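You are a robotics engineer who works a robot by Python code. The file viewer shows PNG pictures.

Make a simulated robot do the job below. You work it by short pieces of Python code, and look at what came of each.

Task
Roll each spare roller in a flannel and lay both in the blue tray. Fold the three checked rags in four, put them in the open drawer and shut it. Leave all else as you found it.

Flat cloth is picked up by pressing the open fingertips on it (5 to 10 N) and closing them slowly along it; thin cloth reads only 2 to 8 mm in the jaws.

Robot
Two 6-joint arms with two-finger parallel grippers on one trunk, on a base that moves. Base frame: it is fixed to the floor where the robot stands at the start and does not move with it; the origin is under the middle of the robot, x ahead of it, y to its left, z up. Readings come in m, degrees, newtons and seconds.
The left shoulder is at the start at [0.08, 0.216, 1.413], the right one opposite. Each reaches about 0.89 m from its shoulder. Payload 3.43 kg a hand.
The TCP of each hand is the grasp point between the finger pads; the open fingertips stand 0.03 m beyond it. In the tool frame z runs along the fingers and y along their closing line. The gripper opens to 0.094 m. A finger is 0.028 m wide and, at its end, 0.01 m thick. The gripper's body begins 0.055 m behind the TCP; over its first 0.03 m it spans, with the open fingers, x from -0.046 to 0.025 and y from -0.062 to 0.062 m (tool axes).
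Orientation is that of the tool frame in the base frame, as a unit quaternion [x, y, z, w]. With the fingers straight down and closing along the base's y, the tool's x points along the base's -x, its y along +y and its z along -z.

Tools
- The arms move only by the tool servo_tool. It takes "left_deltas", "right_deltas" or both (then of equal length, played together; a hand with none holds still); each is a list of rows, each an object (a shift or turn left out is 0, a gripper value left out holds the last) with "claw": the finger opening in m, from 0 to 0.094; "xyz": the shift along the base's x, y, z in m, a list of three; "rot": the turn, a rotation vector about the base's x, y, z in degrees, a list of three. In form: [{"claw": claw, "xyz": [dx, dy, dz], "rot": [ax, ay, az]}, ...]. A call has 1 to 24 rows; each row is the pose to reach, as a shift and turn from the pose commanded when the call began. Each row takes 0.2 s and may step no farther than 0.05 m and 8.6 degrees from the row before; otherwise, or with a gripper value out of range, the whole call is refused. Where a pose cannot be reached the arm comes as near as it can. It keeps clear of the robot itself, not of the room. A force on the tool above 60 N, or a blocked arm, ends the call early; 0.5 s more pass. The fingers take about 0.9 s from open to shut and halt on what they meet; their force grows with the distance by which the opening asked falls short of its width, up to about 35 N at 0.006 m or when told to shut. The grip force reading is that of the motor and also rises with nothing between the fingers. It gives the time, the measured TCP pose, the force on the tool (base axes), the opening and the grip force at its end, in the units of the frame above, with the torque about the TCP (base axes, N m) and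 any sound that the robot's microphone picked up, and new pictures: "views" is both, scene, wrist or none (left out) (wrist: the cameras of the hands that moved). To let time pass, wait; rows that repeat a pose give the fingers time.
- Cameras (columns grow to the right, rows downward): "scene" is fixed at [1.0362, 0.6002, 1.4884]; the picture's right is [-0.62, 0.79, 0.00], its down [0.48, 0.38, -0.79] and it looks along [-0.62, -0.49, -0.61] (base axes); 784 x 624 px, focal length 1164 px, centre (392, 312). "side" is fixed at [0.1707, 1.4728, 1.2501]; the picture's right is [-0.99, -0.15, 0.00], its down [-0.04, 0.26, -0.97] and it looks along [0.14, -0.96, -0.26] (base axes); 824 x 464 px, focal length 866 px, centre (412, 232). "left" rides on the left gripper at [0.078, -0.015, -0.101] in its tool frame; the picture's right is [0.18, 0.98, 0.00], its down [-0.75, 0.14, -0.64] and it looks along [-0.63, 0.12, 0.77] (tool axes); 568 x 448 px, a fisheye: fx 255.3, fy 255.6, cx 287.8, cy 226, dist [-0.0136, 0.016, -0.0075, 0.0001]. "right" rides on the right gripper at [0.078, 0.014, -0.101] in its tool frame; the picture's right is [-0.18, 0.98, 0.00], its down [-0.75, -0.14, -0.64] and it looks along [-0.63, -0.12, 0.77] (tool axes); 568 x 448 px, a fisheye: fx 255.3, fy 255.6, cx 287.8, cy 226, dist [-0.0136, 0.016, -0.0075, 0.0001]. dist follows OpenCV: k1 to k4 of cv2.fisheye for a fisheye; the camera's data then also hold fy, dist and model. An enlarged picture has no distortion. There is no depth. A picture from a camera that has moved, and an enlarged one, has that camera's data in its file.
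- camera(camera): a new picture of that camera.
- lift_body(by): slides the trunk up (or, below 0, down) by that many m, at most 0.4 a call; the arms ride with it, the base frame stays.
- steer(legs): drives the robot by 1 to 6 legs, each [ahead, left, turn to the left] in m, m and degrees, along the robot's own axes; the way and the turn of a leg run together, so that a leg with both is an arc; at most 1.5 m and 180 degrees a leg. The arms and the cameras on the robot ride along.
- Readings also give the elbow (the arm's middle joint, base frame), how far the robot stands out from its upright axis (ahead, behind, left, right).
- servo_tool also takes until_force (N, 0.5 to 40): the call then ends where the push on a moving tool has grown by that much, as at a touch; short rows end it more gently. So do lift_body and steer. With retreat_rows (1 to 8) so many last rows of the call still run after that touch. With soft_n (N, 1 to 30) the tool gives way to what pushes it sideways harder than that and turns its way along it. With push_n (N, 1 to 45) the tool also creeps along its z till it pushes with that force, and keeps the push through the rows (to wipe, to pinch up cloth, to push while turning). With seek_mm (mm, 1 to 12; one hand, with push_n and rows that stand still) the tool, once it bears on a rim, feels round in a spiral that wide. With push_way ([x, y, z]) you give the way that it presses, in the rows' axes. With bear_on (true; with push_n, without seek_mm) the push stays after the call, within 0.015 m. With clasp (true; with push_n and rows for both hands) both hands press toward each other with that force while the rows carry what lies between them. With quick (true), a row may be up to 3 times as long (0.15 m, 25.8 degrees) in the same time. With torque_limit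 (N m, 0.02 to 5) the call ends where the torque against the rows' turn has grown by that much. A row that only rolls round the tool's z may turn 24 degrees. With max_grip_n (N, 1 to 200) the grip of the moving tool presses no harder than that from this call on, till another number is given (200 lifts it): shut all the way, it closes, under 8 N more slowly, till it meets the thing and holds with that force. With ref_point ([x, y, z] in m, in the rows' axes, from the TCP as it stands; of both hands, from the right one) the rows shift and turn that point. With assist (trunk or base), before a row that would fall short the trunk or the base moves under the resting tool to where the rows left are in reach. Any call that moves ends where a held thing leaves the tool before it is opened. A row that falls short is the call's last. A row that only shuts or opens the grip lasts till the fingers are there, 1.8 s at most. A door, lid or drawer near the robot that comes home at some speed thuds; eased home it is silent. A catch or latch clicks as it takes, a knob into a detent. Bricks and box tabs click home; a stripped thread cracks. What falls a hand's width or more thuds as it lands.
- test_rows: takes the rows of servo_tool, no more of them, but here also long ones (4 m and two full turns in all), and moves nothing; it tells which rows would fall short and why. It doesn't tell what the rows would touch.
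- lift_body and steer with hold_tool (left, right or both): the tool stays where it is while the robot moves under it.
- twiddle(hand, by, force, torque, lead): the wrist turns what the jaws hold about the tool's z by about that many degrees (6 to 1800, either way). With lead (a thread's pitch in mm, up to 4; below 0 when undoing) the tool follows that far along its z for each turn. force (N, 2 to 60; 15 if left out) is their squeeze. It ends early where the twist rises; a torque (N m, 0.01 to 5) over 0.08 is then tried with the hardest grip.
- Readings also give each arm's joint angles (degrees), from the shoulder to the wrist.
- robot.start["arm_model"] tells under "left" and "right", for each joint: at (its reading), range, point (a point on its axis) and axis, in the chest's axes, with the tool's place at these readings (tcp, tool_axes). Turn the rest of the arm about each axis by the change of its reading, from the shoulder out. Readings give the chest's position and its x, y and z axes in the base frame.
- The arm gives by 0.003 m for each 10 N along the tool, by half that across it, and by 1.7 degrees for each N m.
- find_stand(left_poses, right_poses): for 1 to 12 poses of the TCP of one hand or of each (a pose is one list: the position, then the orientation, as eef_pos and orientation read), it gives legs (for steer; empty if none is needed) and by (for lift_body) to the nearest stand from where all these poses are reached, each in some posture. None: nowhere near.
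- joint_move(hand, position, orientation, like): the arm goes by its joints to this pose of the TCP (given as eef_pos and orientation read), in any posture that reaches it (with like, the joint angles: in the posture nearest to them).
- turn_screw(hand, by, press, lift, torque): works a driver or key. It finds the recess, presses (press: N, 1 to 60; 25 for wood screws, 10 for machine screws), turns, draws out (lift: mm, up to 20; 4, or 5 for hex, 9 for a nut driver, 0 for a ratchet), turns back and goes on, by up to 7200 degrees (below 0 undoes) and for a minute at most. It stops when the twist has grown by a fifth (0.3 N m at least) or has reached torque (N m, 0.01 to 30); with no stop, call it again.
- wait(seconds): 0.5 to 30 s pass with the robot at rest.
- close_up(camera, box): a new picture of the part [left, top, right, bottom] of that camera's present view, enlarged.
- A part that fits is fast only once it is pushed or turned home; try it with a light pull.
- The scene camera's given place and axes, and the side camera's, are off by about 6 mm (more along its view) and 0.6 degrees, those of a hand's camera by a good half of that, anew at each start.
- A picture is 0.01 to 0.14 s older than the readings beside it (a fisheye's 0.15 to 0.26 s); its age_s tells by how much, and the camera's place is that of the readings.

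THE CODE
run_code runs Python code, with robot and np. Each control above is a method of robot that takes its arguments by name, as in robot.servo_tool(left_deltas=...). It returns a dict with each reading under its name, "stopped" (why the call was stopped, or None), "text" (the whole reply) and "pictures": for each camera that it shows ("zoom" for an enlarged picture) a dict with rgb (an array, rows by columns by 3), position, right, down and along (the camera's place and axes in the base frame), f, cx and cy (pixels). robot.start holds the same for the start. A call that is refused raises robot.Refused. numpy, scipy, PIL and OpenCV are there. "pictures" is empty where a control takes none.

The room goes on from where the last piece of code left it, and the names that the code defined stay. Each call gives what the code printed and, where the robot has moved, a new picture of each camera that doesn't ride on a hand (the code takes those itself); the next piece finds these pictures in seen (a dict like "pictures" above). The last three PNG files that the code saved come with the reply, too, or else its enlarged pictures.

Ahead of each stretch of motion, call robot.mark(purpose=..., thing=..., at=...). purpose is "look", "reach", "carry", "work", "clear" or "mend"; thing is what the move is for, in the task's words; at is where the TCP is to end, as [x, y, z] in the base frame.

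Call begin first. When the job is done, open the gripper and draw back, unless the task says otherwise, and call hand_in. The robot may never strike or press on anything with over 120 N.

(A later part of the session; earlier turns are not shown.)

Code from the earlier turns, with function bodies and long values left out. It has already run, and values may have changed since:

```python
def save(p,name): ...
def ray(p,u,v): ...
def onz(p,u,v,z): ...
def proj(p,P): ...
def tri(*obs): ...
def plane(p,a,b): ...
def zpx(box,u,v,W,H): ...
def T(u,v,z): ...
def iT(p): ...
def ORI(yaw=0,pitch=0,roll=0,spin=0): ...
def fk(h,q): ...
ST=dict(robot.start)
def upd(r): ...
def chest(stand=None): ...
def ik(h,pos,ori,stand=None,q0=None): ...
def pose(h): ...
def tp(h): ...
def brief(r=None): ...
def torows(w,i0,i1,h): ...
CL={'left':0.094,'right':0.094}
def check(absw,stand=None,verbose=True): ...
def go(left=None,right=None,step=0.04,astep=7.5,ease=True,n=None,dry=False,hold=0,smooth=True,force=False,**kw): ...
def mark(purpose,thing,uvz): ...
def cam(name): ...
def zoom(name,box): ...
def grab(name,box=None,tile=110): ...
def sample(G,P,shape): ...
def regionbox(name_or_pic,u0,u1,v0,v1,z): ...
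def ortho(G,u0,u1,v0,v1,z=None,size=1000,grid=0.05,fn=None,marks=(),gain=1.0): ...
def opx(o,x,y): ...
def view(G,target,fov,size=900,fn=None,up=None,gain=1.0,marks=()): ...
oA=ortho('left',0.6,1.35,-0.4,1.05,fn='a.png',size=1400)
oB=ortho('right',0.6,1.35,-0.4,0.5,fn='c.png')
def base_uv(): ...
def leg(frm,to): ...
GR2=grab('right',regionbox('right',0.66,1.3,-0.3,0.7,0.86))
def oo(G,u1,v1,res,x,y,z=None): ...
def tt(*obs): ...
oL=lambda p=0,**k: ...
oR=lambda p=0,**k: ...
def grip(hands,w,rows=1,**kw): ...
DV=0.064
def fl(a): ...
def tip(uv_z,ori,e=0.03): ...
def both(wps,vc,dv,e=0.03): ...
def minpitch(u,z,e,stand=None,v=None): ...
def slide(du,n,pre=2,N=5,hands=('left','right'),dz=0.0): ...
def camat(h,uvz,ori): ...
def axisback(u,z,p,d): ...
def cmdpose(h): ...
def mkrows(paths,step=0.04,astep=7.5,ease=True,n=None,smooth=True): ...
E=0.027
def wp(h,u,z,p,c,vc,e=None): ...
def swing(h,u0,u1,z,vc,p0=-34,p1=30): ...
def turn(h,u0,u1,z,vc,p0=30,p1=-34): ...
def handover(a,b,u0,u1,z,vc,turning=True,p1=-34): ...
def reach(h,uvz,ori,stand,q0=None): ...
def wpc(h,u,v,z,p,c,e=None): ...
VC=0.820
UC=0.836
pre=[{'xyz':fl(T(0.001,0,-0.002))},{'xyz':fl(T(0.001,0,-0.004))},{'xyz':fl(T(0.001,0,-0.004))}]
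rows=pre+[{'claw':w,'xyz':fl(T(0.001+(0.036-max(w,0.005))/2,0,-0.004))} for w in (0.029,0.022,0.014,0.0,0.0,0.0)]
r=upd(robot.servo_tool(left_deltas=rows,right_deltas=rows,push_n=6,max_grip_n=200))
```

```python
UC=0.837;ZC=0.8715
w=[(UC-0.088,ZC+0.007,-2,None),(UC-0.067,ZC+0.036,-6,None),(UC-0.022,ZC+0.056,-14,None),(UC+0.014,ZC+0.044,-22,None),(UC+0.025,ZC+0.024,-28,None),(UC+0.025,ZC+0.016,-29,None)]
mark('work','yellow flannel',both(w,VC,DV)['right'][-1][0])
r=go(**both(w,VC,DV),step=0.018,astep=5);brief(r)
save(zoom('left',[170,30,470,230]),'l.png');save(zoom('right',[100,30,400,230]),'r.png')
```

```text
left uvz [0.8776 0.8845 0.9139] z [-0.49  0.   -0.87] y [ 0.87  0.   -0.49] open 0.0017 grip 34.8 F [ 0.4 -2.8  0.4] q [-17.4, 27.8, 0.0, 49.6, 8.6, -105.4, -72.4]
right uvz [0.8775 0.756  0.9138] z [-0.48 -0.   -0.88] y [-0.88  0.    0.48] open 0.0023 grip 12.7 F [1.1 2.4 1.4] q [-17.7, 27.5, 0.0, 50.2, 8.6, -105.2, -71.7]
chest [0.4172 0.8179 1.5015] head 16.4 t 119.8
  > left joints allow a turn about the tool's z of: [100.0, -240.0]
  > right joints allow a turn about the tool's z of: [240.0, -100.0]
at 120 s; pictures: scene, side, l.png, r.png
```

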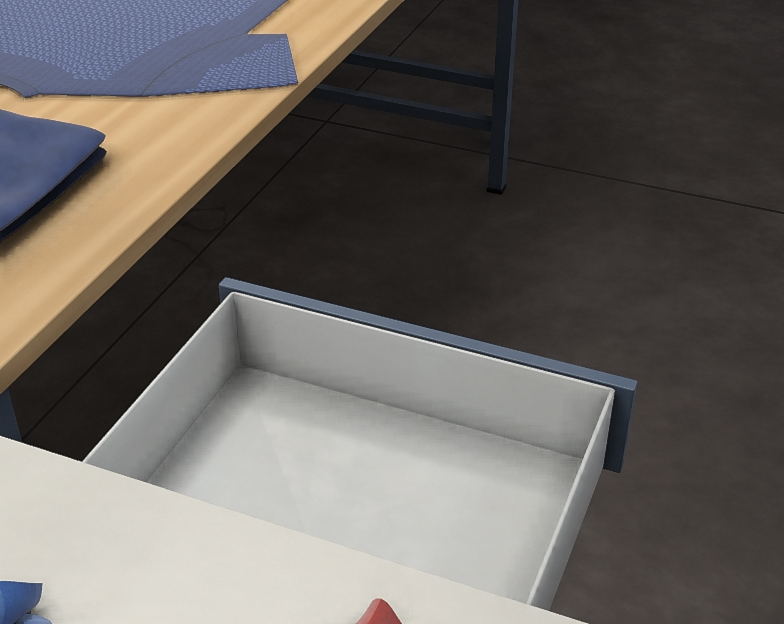

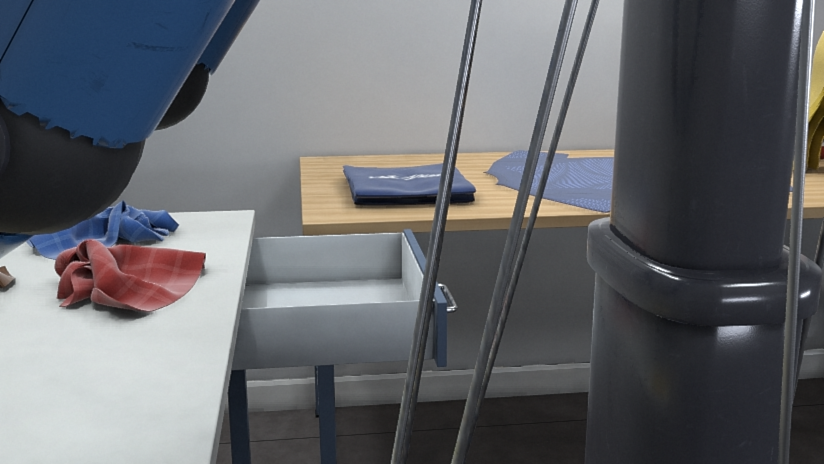

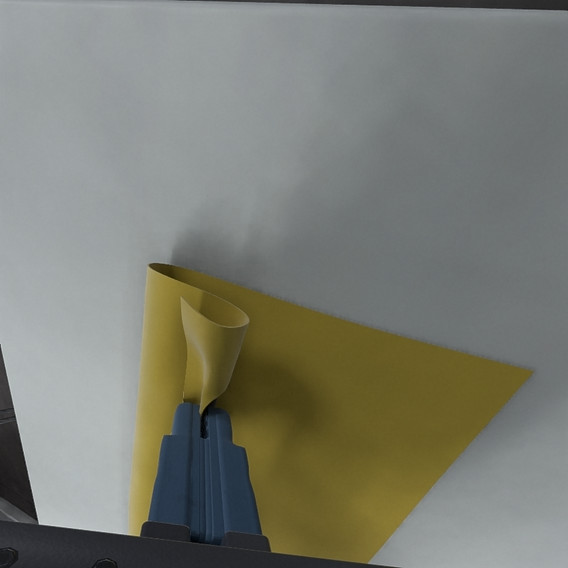

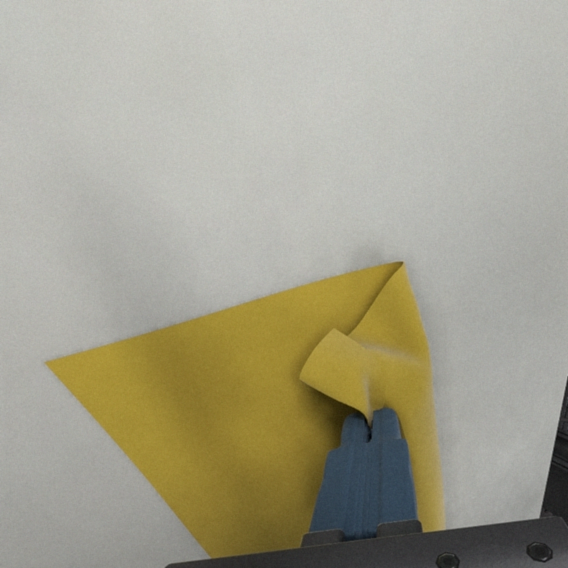

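```python
r=grip(['left','right'],0.068)
w=[(*axisback(UC+0.006,ZC,-14,0.028),-14,0.068),(*axisback(UC+0.002,ZC,22,0.018),22,0.064),(UC,ZC+0.0005,29,0.058)]
mark('work','roller in yellow flannel',both(w,VC,DV,E)['right'][-1][0])
r=go(**both(w,VC,DV,E),step=0.018,astep=7.8);brief(r)
save(zoom('left',[170,30,470,230]),'l.png');save(zoom('right',[100,30,400,230]),'r.png')
```

```text
left uvz [0.8245 0.8841 0.8956] z [ 0.49 -0.   -0.87] y [0.87 0.01 0.49] open 0.0583 grip 0.0 F [ 0.6 -0.9  0.7] q [-33.3, -12.2, 0.0, 97.2, -17.5, -61.1, -51.3]
right uvz [0.8245 0.7563 0.8955] z [ 0.49 -0.   -0.87] y [-0.87 -0.01 -0.49] open 0.058 grip 0.0 F [ 0.3 -0.2 -0.6] q [-34.2, -12.1, 0.0, 96.9, -18.5, -61.1, -50.3]
chest [0.4174 0.8179 1.5015] head 16.4 t 123.5
  > left joints allow a turn about the tool's z of: [120.0, -220.0]
  > right joints allow a turn about the tool's z of: [220.0, -120.0]
at 123 s; pictures: scene, side, l.png, r.png
```

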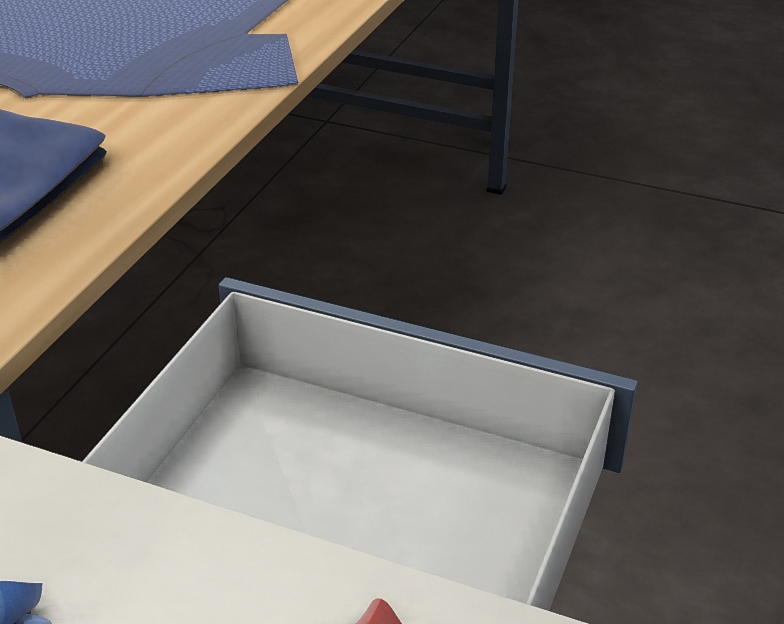

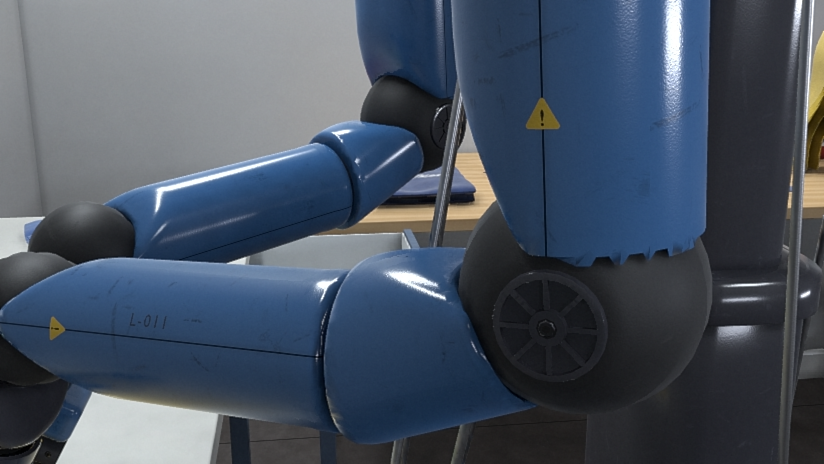

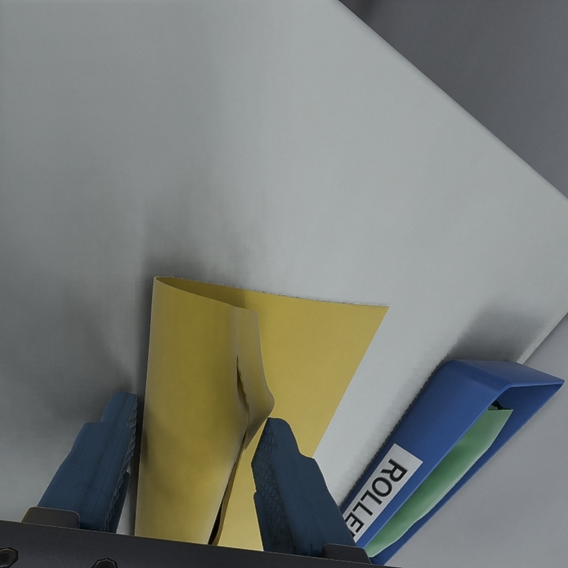

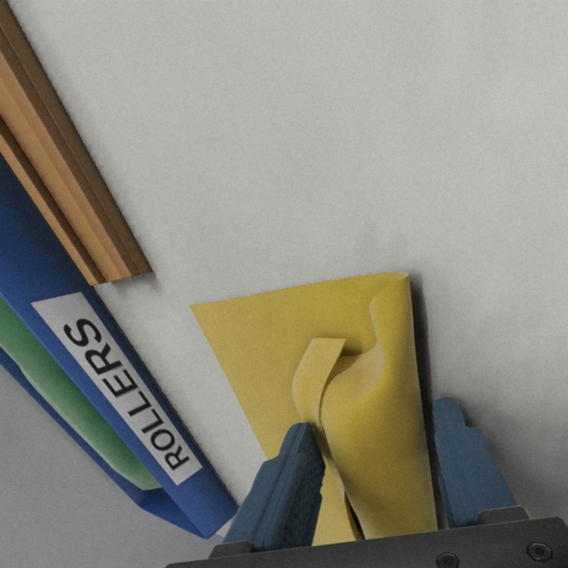

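```python
r=grip(['left','right'],0.0,max_grip_n=16);brief(r)
if all(0.036<ST[h+'_opening']<0.052 for h in('left','right')):
    w=[(UC+0.003*k,ZC+dz,p,None) for k,(p,dz) in enumerate(((8,0.002),(-13,0.002),(-34,0.001)),1)]
    mark('work','roller in yellow flannel',both(w,VC,DV,E)['right'][-1][0])
    r=go(**both(w,VC,DV,E),step=0.015,astep=7);brief(r);UC=w[-1][0]
save(zoom('left',[170,30,470,230]),'l.png');save(zoom('right',[100,30,400,230]),'r.png')
```

```text
left uvz [0.8247 0.884  0.8952] z [ 0.49 -0.   -0.87] y [0.87 0.   0.49] open 0.0418 grip 14.2 F [ 0.4 -0.9  1.1] q [-33.2, -12.2, 0.0, 97.1, -17.5, -61.0, -51.4]
right uvz [0.8239 0.7558 0.8953] z [ 0.49 -0.   -0.87] y [-0.87 -0.01 -0.49] open 0.0423 grip 14.3 F [ 0.8 -0.1 -0.3] q [-34.1, -12.0, 0.0, 97.0, -18.3, -61.6, -50.6]
chest [0.4171 0.8179 1.5015] head 16.4 t 125.0
  > left joints allow a turn about the tool's z of: [120.0, -220.0]
  > right joints allow a turn about the tool's z of: [220.0, -120.0]
left uvz [0.8623 0.8839 0.8947] z [-0.56 -0.   -0.83] y [ 0.83  0.   -0.56] open 0.042 grip 14.4 F [ 0.7 -1.9 -3.4] q [-17.5, 30.5, 0.0, 39.6, 9.9, -102.7, -73.3]
right uvz [0.862  0.7556 0.8948] z [-0.56  0.01 -0.83] y [-0.83 -0.    0.56] open 0.0423 grip 16.7 F [-1.4  0.3  0.4] q [-17.6, 30.3, 0.0, 40.0, 10.3, -102.7, -73.1]
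chest [0.419  0.8179 1.5015] head 16.4 t 127.9
  > left joints allow a turn about the tool's z of: [90.0, -240.0]
  > right joints allow a turn about the tool's z of: [240.0, -100.0]
at 128 s; pictures: scene, side, l.png, r.png
```

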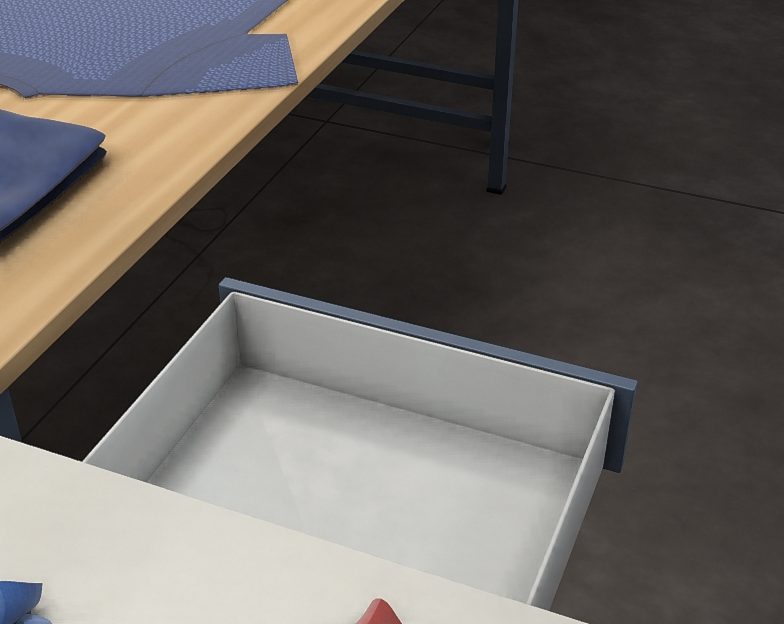

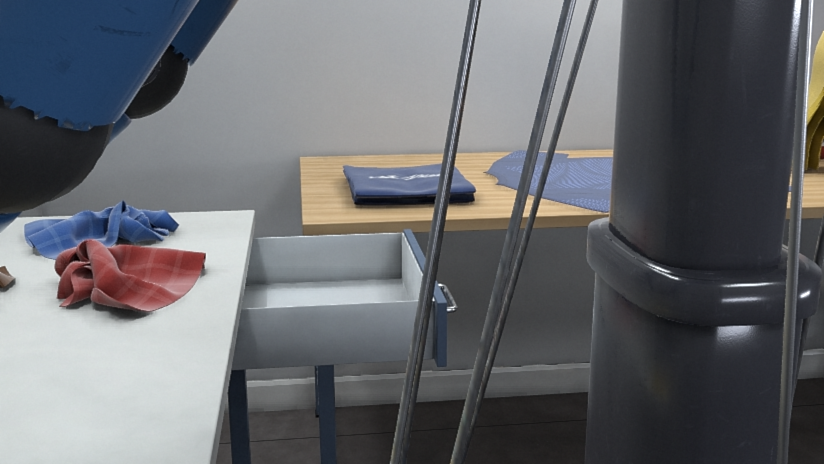

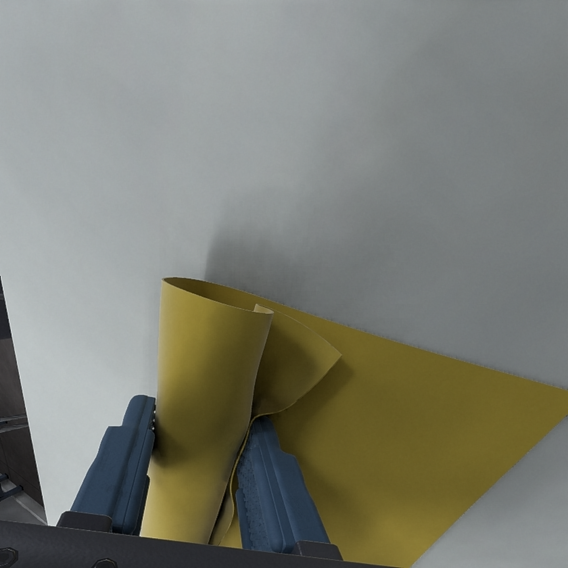

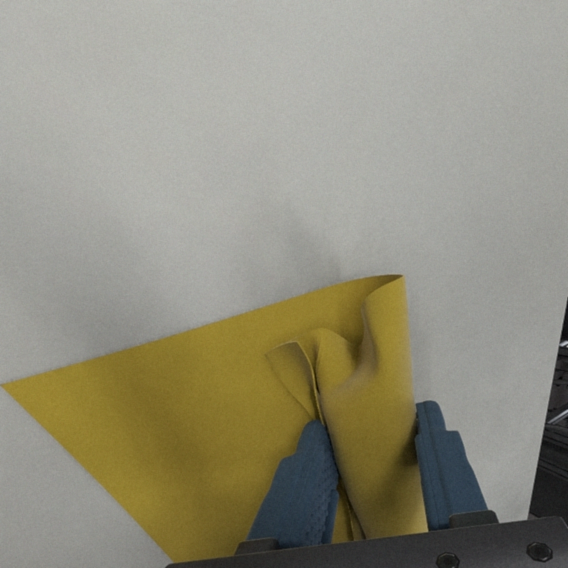

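```python
handover('right','left',UC,UC,0.8725,VC,turning=False)
handover('left','right',UC,UC+0.003,0.8727,VC);UC+=0.003
zl=zoom('left',[170,30,470,230]);zr=zoom('right',[100,30,400,230]);save(zl,'l.png');save(zr,'r.png')
```

```text
left uvz [0.8329 0.8849 0.8952] z [ 0.49  0.   -0.87] y [ 0.87 -0.01  0.49] open 0.0415 grip 17.5 F [ 0.5 -0.9 -0.7] q [-32.5, -11.3, 0.0, 96.2, -17.7, -60.5, -52.6]
right uvz [0.8616 0.7562 0.895 ] z [-0.56  0.   -0.83] y [-0.83  0.    0.56] open 0.0423 grip 17.6 F [ 0.2  0.8 -1.6] q [-17.6, 30.7, 0.0, 39.1, 10.2, -102.4, -72.7]
chest [0.4175 0.8179 1.5015] head 16.4 t 133.3
  > left joints allow a turn about the tool's z of: [120.0, -220.0]
left uvz [0.8636 0.8835 0.8954] z [-0.55  0.   -0.83] y [ 0.83 -0.   -0.55] open 0.0415 grip 17.6 F [ 0.1 -0.5  0.7] q [-17.5, 30.9, 0.0, 39.0, 9.7, -102.3, -73.3]
right uvz [0.8349 0.7557 0.8956] z [ 0.5   0.   -0.87] y [-0.87 -0.   -0.5 ] open 0.0418 grip 17.6 F [ 0.4  0.6 -1.4] q [-33.0, -11.1, 0.0, 95.8, -18.3, -60.1, -51.3]
chest [0.4173 0.8177 1.5015] head 16.4 t 138.0
  > right joints allow a turn about the tool's z of: [220.0, -120.0]
at 138 s; pictures: scene, side, l.png, r.png
```

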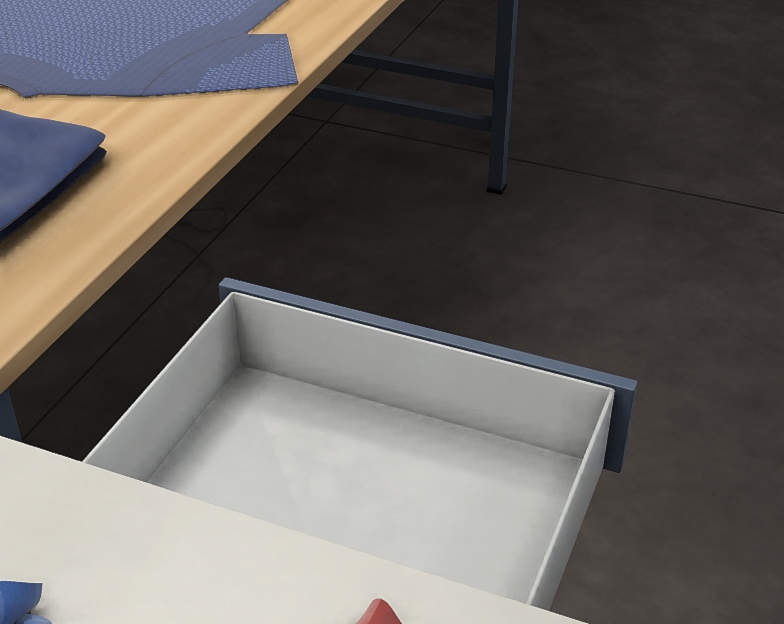

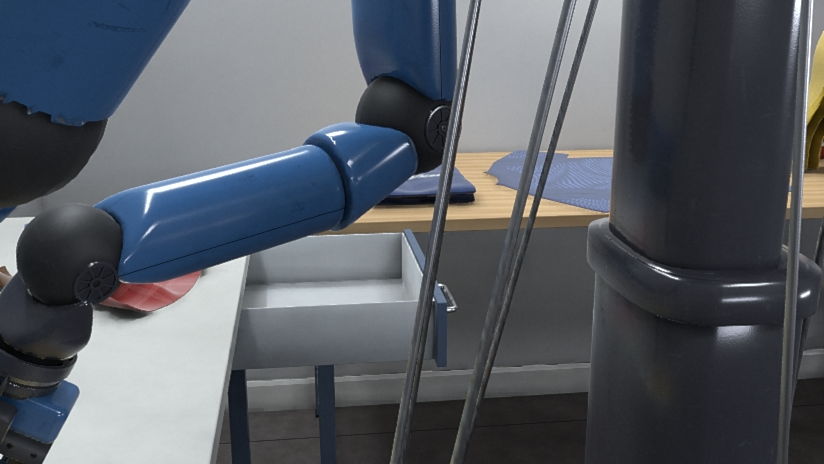

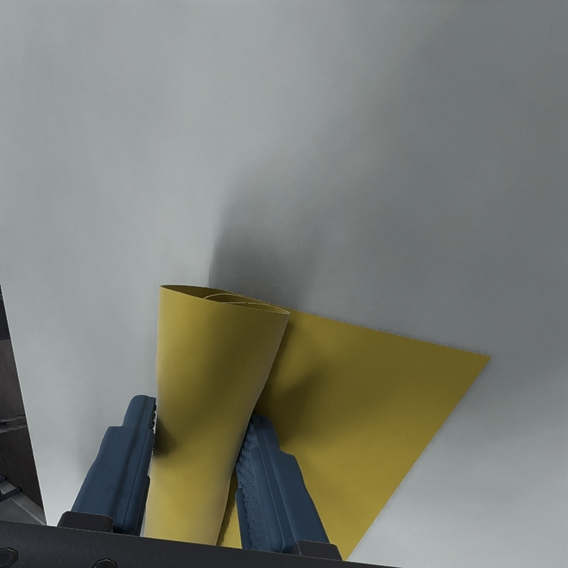

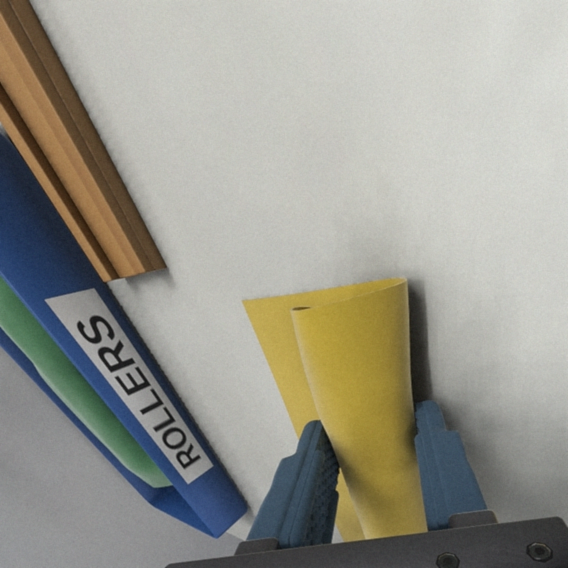

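```python
handover('right','left',UC,UC,0.873,VC)
handover('left','right',UC,UC,0.8732,VC)
r=grip('left',0.051)
z=0.8733
hov=swing('left',UC,UC,z,VC)[:2]+[wp('left',*axisback(UC,z,20,0.024),20,0.07,VC),wp('left',*axisback(UC,z,24,0.026),24,0.07,VC)]
mark('work','roller in yellow flannel',turn('right',UC,UC,z,VC)[-1][0])
r=go(right=turn('right',UC,UC,z,VC),left=hov,step=0.02,astep=7.8);brief(r)
zl=zoom('left',[170,30,470,230]);zr=zoom('right',[100,30,400,230]);save(zl,'l.png');save(zr,'r.png')
```

```text
left uvz [0.8355 0.8845 0.8954] z [ 0.5   0.   -0.87] y [0.87 0.   0.5 ] open 0.0426 grip 17.1 F [-1.2 -1.4 -2.4] q [-32.5, -11.0, 0.0, 95.9, -18.0, -60.4, -51.8]
right uvz [0.865  0.7558 0.895 ] z [-0.56  0.   -0.83] y [-0.83  0.    0.56] open 0.0418 grip 17.8 F [ 2.   1.8 -3.2] q [-17.4, 31.8, 0.0, 37.2, 10.2, -101.7, -73.0]
chest [0.4178 0.8179 1.5015] head 16.4 t 143.1
  > left joints allow a turn about the tool's z of: [120.0, -220.0]
left uvz [0.8647 0.8835 0.8964] z [-0.55 -0.   -0.83] y [ 0.83  0.   -0.55] open 0.0423 grip 16.0 F [ 0.2 -1.  -2.4] q [-17.4, 30.8, 0.0, 39.6, 9.9, -102.5, -73.3]
right uvz [0.8352 0.7554 0.8954] z [ 0.5   0.   -0.87] y [-0.87  0.   -0.5 ] open 0.0423 grip 17.8 F [-2.2 -0.1 -1.4] q [-32.9, -10.9, 0.0, 95.8, -18.1, -60.5, -51.4]
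chest [0.4176 0.8178 1.5015] head 16.4 t 147.9
  > right joints allow a turn about the tool's z of: [220.0, -120.0]
left uvz [0.8276 0.8831 0.9219] z [ 0.41 -0.   -0.91] y [ 0.91 -0.    0.41] open 0.0702 grip 0.0 F [ 2.3 -0.8 -2.3] q [-31.5, -10.4, 0.0, 101.8, -13.0, -71.0, -56.8]
right uvz [0.8647 0.7559 0.896 ] z [-0.56  0.   -0.83] y [-0.83 -0.    0.56] open 0.0423 grip 17.8 F [ 0.8  1.8 -3.1] q [-17.5, 31.1, 0.0, 38.8, 10.1, -102.2, -73.2]
chest [0.4176 0.8177 1.5015] head 16.4 t 151.4
  > left joints allow a turn about the tool's z of: [110.0, -230.0]
  > right joints allow a turn about the tool's z of: [240.0, -100.0]
at 151 s; pictures: scene, side, l.png, r.png
```

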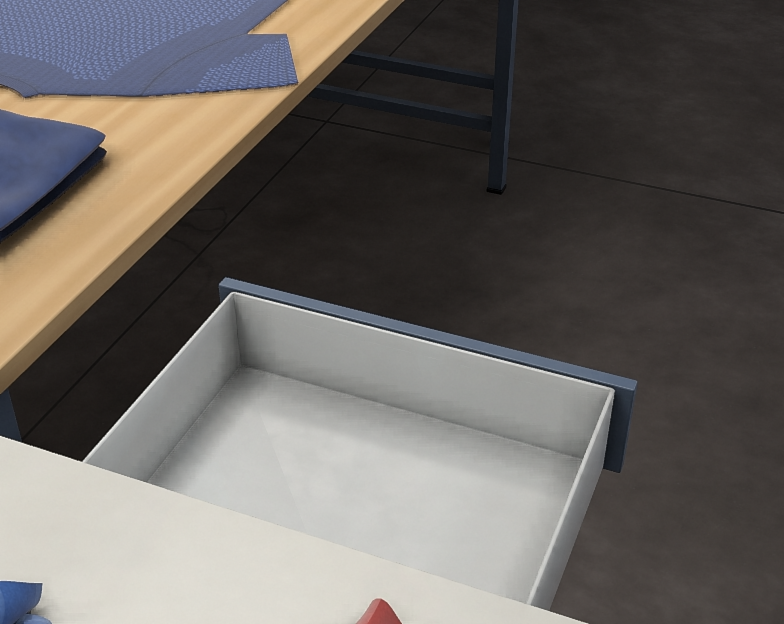

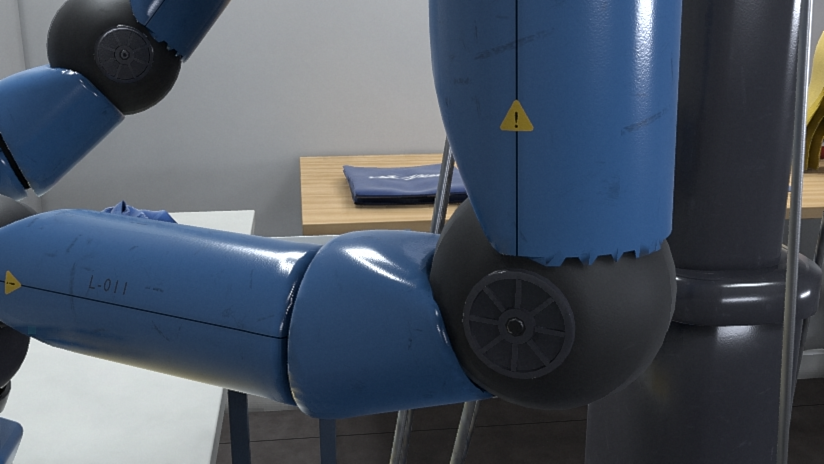

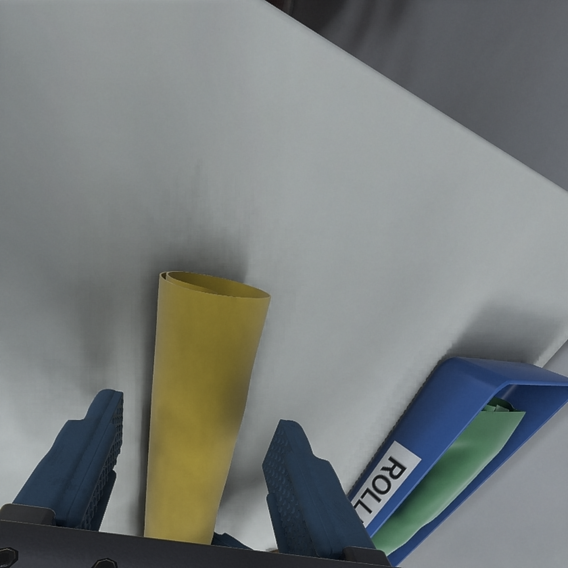

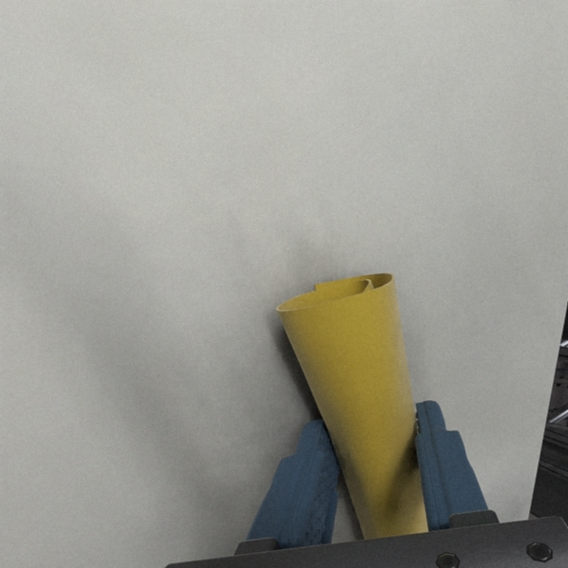

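```python
r=grip('right',0.051)
z=0.8725
pl=[wpc('left',*(lambda a:(a[0],VC+DV-0.004,a[1]))(axisback(UC,z,24,0.026)),24,None),wpc('left',axisback(UC,z,24,0.024)[0],VC+0.03,axisback(UC,z,24,0.024)[1],24,None),
    wpc('left',axisback(UC,z,24,0.012)[0],VC+0.002,axisback(UC,z,24,0.012)[1],24,0.062),wpc('left',UC-0.001,VC,z-0.0005,24,None)]
pr=[wp('right',*axisback(UC,z,-32,0.018),-32,0.066,VC),((0.865,0.70,0.965),ORI(pitch=-8,spin=85),None),((0.86,0.63,1.03),ORI(pitch=6,spin=55),None),((0.86,0.58,1.08),ORI(pitch=15,spin=25),None)]
mark('reach','roller in yellow flannel',pl[-1][0])
r=go(left=pl,right=pr,step=0.035,astep=8)
r=grip('left',0.0,max_grip_n=22);brief(r)
save(zoom('left',[170,30,470,260]),'l.png')
if 0.038<ST['left_opening']<0.056:
    mark('carry','roller in yellow flannel',(1.12,0.756,0.903))
    r=go(left=[wpc('left',UC-0.001,VC,0.90,20,None),wpc('left',0.93,0.90,1.02,6,None)],step=0.035)
    r=upd(robot.steer(legs=[leg(base_uv(),(0.485,0.63,0))]));print(r['stopped'],base_uv())
    r=upd(robot.lift_body(by=-0.06));brief(r)
    save(cam('left'),'l2.png');save(cam('right'),'r.png')
```

```text
left uvz [0.8376 0.8206 0.8962] z [ 0.4  -0.   -0.91] y [0.91 0.   0.4 ] open 0.0423 grip 20.7 F [-0.9 -1.6  1.1] q [-39.6, -2.8, 0.0, 89.8, -15.8, -68.8, -47.1]
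right uvz [0.8603 0.5811 1.0797] z [ 0.26 -0.   -0.97] y [-0.41  0.91 -0.11] open 0.0664 grip 0.1 F [ 0.   0.5 -0.8] q [4.0, -2.2, 0.0, 124.8, 0.9, -107.7, -28.3]
chest [0.4173 0.8178 1.5015] head 16.4 t 156.6
  > left joints allow a turn about the tool's z of: [120.0, -220.0]
None [0.4869 0.6258 0.1   ]
left uvz [0.9946 0.7087 0.9875] z [ 0.1   0.   -0.99] y [0.99 0.   0.1 ] open 0.0423 grip 20.3 F [ 0.1 -1.  -4.1] q [-18.4, 14.2, 0.0, 99.2, -2.2, -107.9, -72.2]
right uvz [0.9272 0.3898 1.0203] z [ 0.26 -0.   -0.97] y [-0.4   0.91 -0.11] open 0.0664 grip 0.0 F [-0.4  1.1 -1.4] q [4.1, -2.1, 0.0, 124.8, 0.9, -107.8, -28.4]
chest [0.4849 0.6286 1.4418] head 16.2 t 167.9
at 168 s; pictures: scene, side, l.png, l2.png, r.png
```

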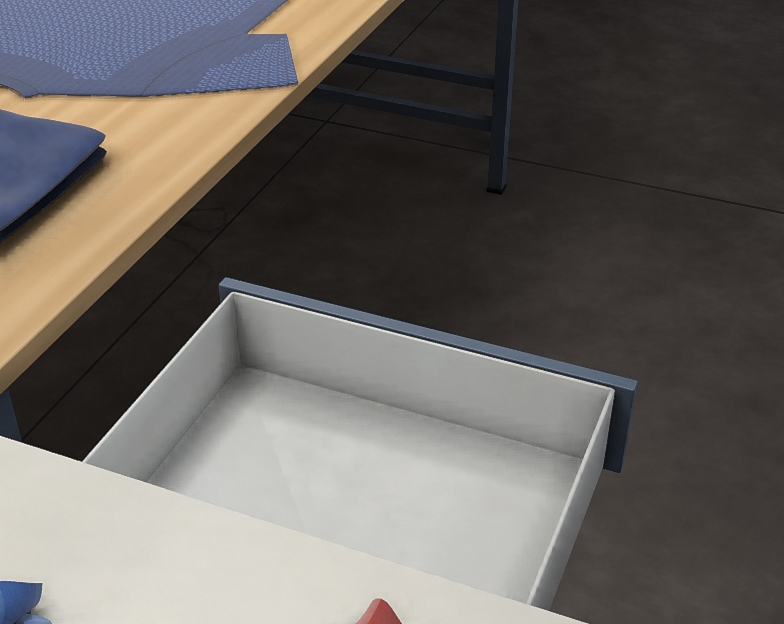

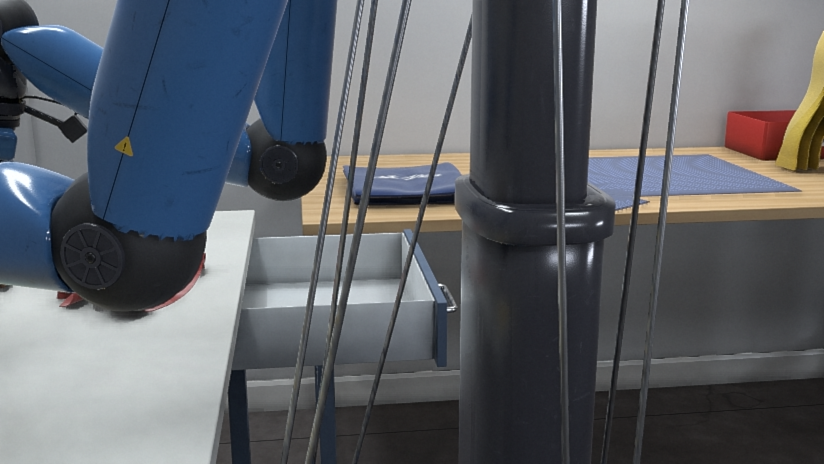

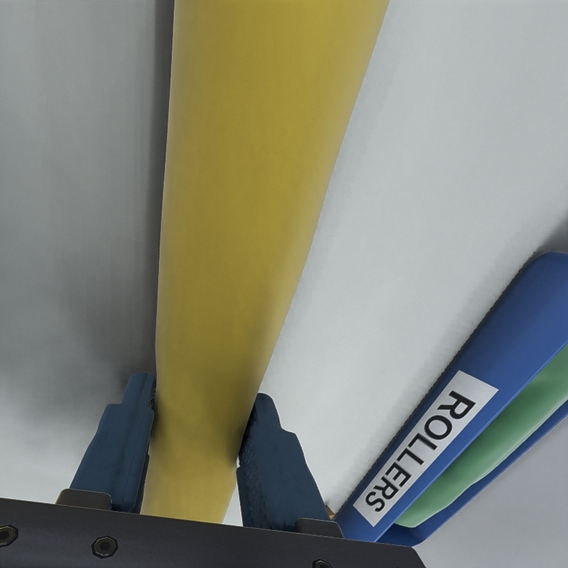

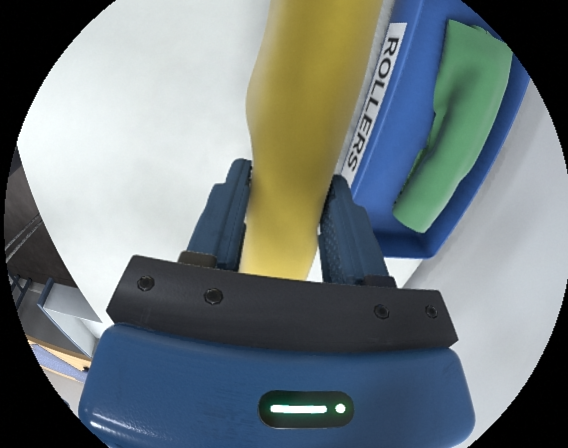

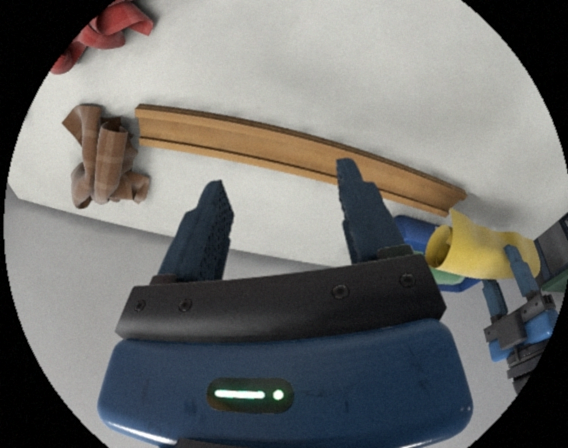

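```python
v=view('right',(1.0,0.64,0.955),36,fn='a.png',gain=1.2,size=800)
o=ortho('left',1.04,1.28,0.58,0.95,z=0.875,fn='b.png',size=800,grid=0.02)
GRb=grab('right',[20,0,200,230]);vb=view(GRb,(1.08,0.14,0.87),40,fn='c.png',gain=1.3)
```

```text
at 168 s; pictures: a.png, b.png, c.png
```

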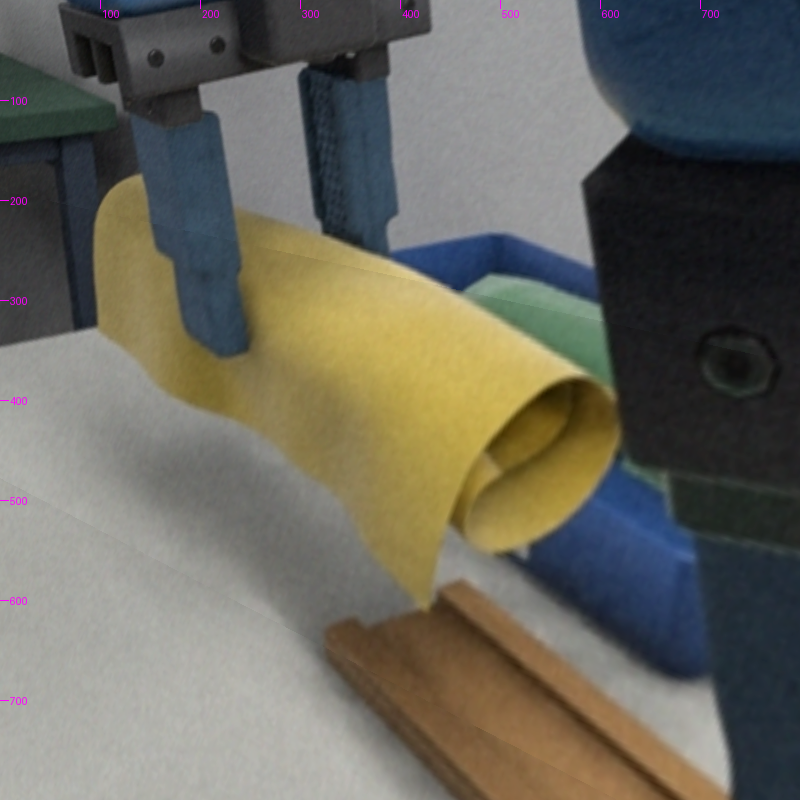

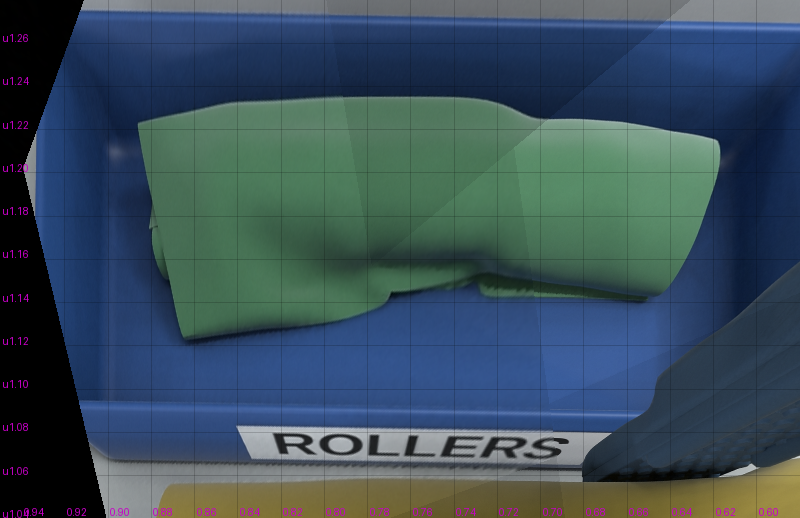

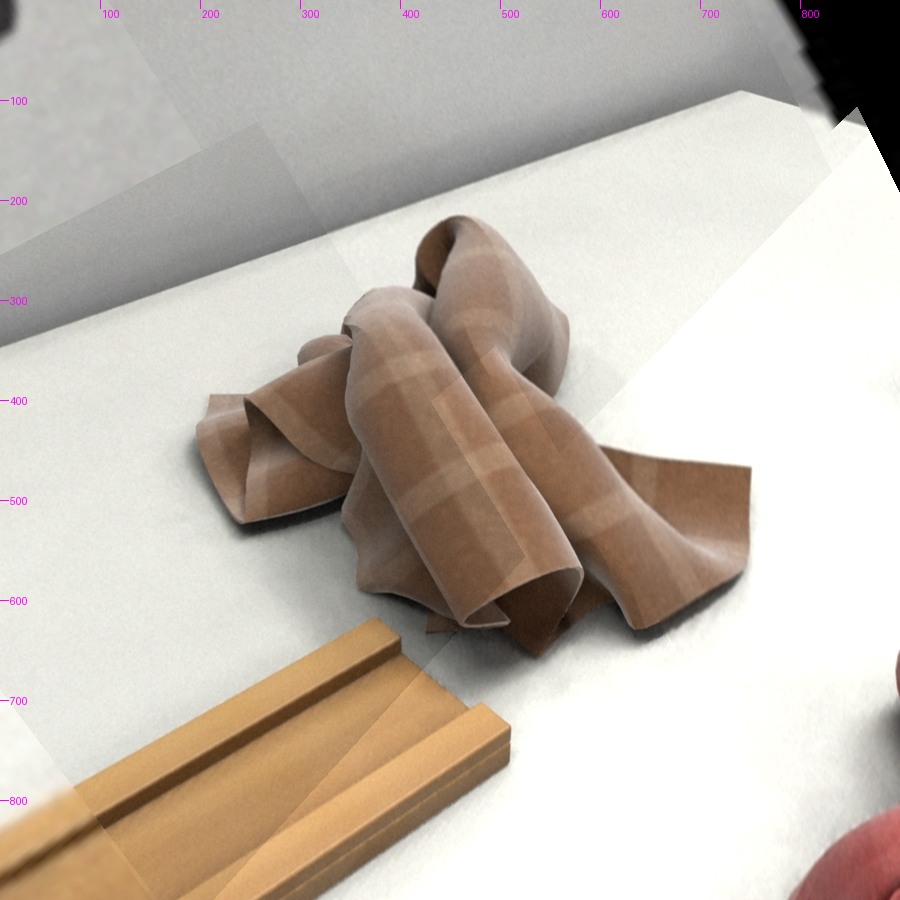

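```python
mark('carry','roller in yellow flannel',(1.118,0.755,0.903))
r=go(left=[wpc('left',1.10,0.748,0.962,4,None),wpc('left',1.129,0.755,0.925,2,None),wpc('left',1.130,0.755,0.896,2,None),wpc('left',1.120,0.755,0.880,1,None)],step=0.022);brief(r)
r=go(left=[wpc('left',1.119,0.755,0.869,1,None)],step=0.003,ease=False,until_force=5);brief(r)
if r['stopped']:
    mark('clear','roller in yellow flannel',(1.08,0.78,1.0))
    r=grip('left',0.052)
    p=tp('left')
    r=go(left=[(p+[-0.001,0,0.04],None,None),((1.10,0.775,1.0),oL(6),None)],step=0.03);brief(r)
    save(cam('left'),'l.png')
    o=ortho('left',1.04,1.28,0.58,0.95,z=0.875,fn='b.png',size=800,grid=0.02)
    v=view('right',(1.15,0.70,0.88),30,fn='a.png',gain=1.2,size=700)
```

```text
left uvz [1.1189 0.7545 0.9052] z [ 0.02  0.   -1.  ] y [1.   0.   0.02] open 0.0423 grip 21.4 F [-0.6  0.2 -4. ] q [-9.3, 36.0, 0.0, 49.9, -0.4, -84.6, -80.5]
right uvz [0.9269 0.3899 1.0198] z [ 0.26 -0.   -0.97] y [-0.4   0.91 -0.11] open 0.0664 grip 0.0 F [-0.   1.3 -1.5] q [4.1, -2.2, 0.0, 124.8, 0.9, -107.7, -28.4]
chest [0.4847 0.6287 1.4418] head 16.2 t 170.9
  > left joints allow a turn about the tool's z of: [90.0, -250.0]
STOPPED: stopped in row 3 (left hand): the force on the tool changed by as much as was asked; the commanded pose now lies on the row's line, as far along as the tool got
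left uvz [1.1192 0.7555 0.9023] z [ 0.01 -0.   -1.  ] y [1.   0.   0.01] open 0.0423 grip 20.9 F [-0.7 -0.3 -2.2] q [-9.1, 36.6, 0.0, 48.2, -0.1, -84.1, -80.7]
right uvz [0.9269 0.3899 1.0198] z [ 0.26 -0.   -0.97] y [-0.4   0.91 -0.11] open 0.0664 grip 0.0 F [-0.   1.4 -1.5] q [4.1, -2.2, 0.0, 124.8, 0.9, -107.7, -28.4]
chest [0.4848 0.6288 1.4418] head 16.2 t 172.0
  > left joints allow a turn about the tool's z of: [90.0, -250.0]
  > stopped in row 3 (left hand): the force on the tool changed by as much as was asked; the commanded pose now lies on the row's line, as far along as the tool got
left uvz [1.0985 0.7751 1.0002] z [ 0.11 -0.   -0.99] y [ 0.99 -0.01  0.11] open 0.0525 grip 0.1 F [-0.  -0.1 -2. ] q [-7.5, 28.2, 0.0, 80.1, -0.6, -102.2, -82.9]
right uvz [0.9264 0.3899 1.0201] z [ 0.26 -0.   -0.97] y [-0.4   0.91 -0.11] open 0.0664 grip 0.0 F [-0.   1.3 -1.5] q [4.1, -2.2, 0.0, 124.8, 0.9, -107.7, -28.4]
chest [0.484  0.6289 1.4418] head 16.2 t 174.1
  > left joints allow a turn about the tool's z of: [90.0, -250.0]
at 174 s; pictures: scene, side, l.png, b.png, a.png
```

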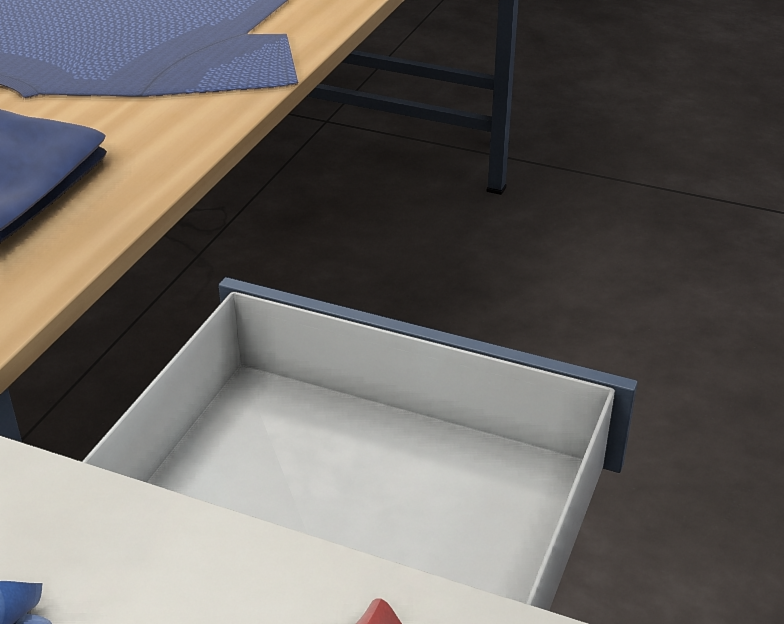

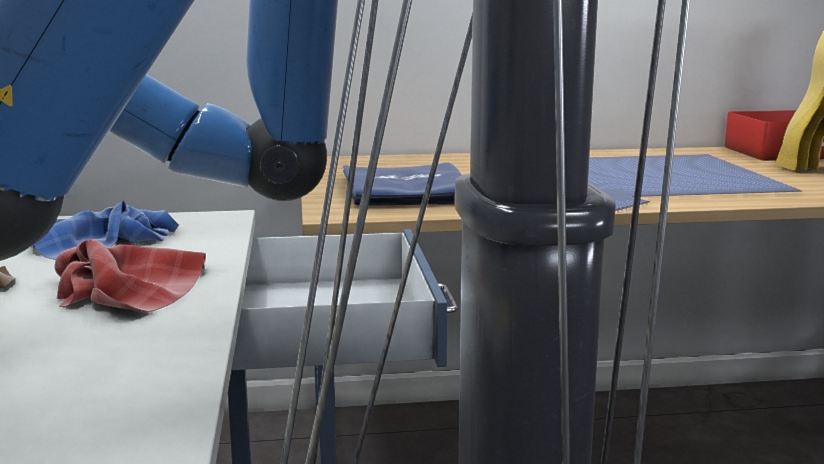

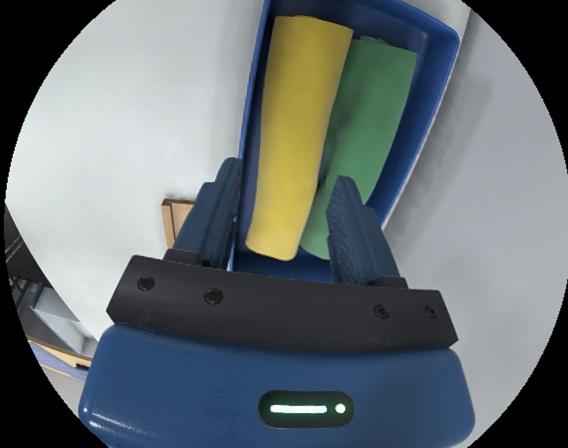

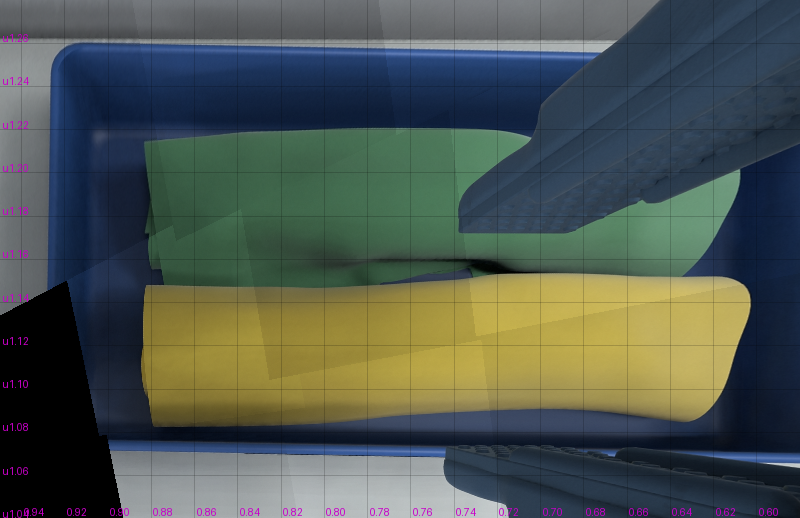

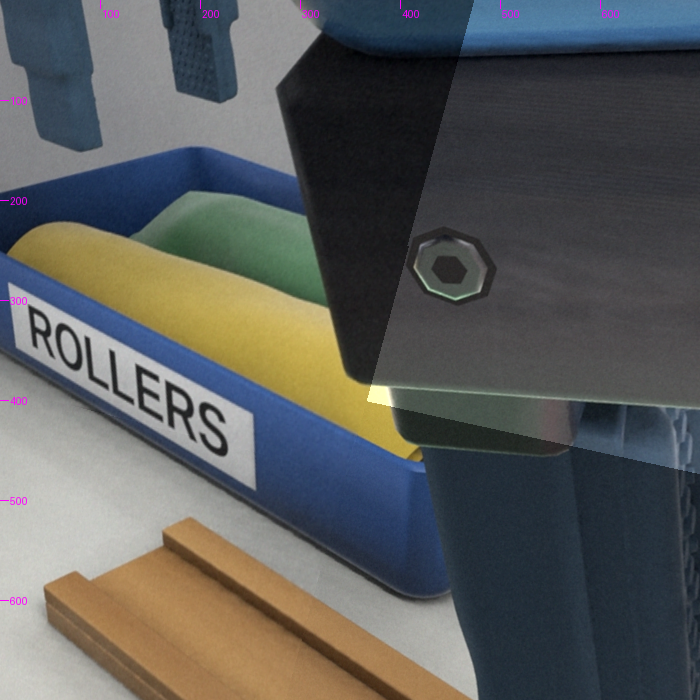

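```python
vr1=view(GR2,(0.84,0.17,0.87),34,fn='a.png',gain=1.5,size=1000)
vr2=view(oA['G'],(0.84,0.17,0.87),36,fn='b.png',gain=1.2,size=1000)
vr3=view(oB['G'],(0.84,0.17,0.87),26,fn='c.png',gain=1.2,size=1000)
```

```text
at 174 s; pictures: a.png, b.png, c.png
```

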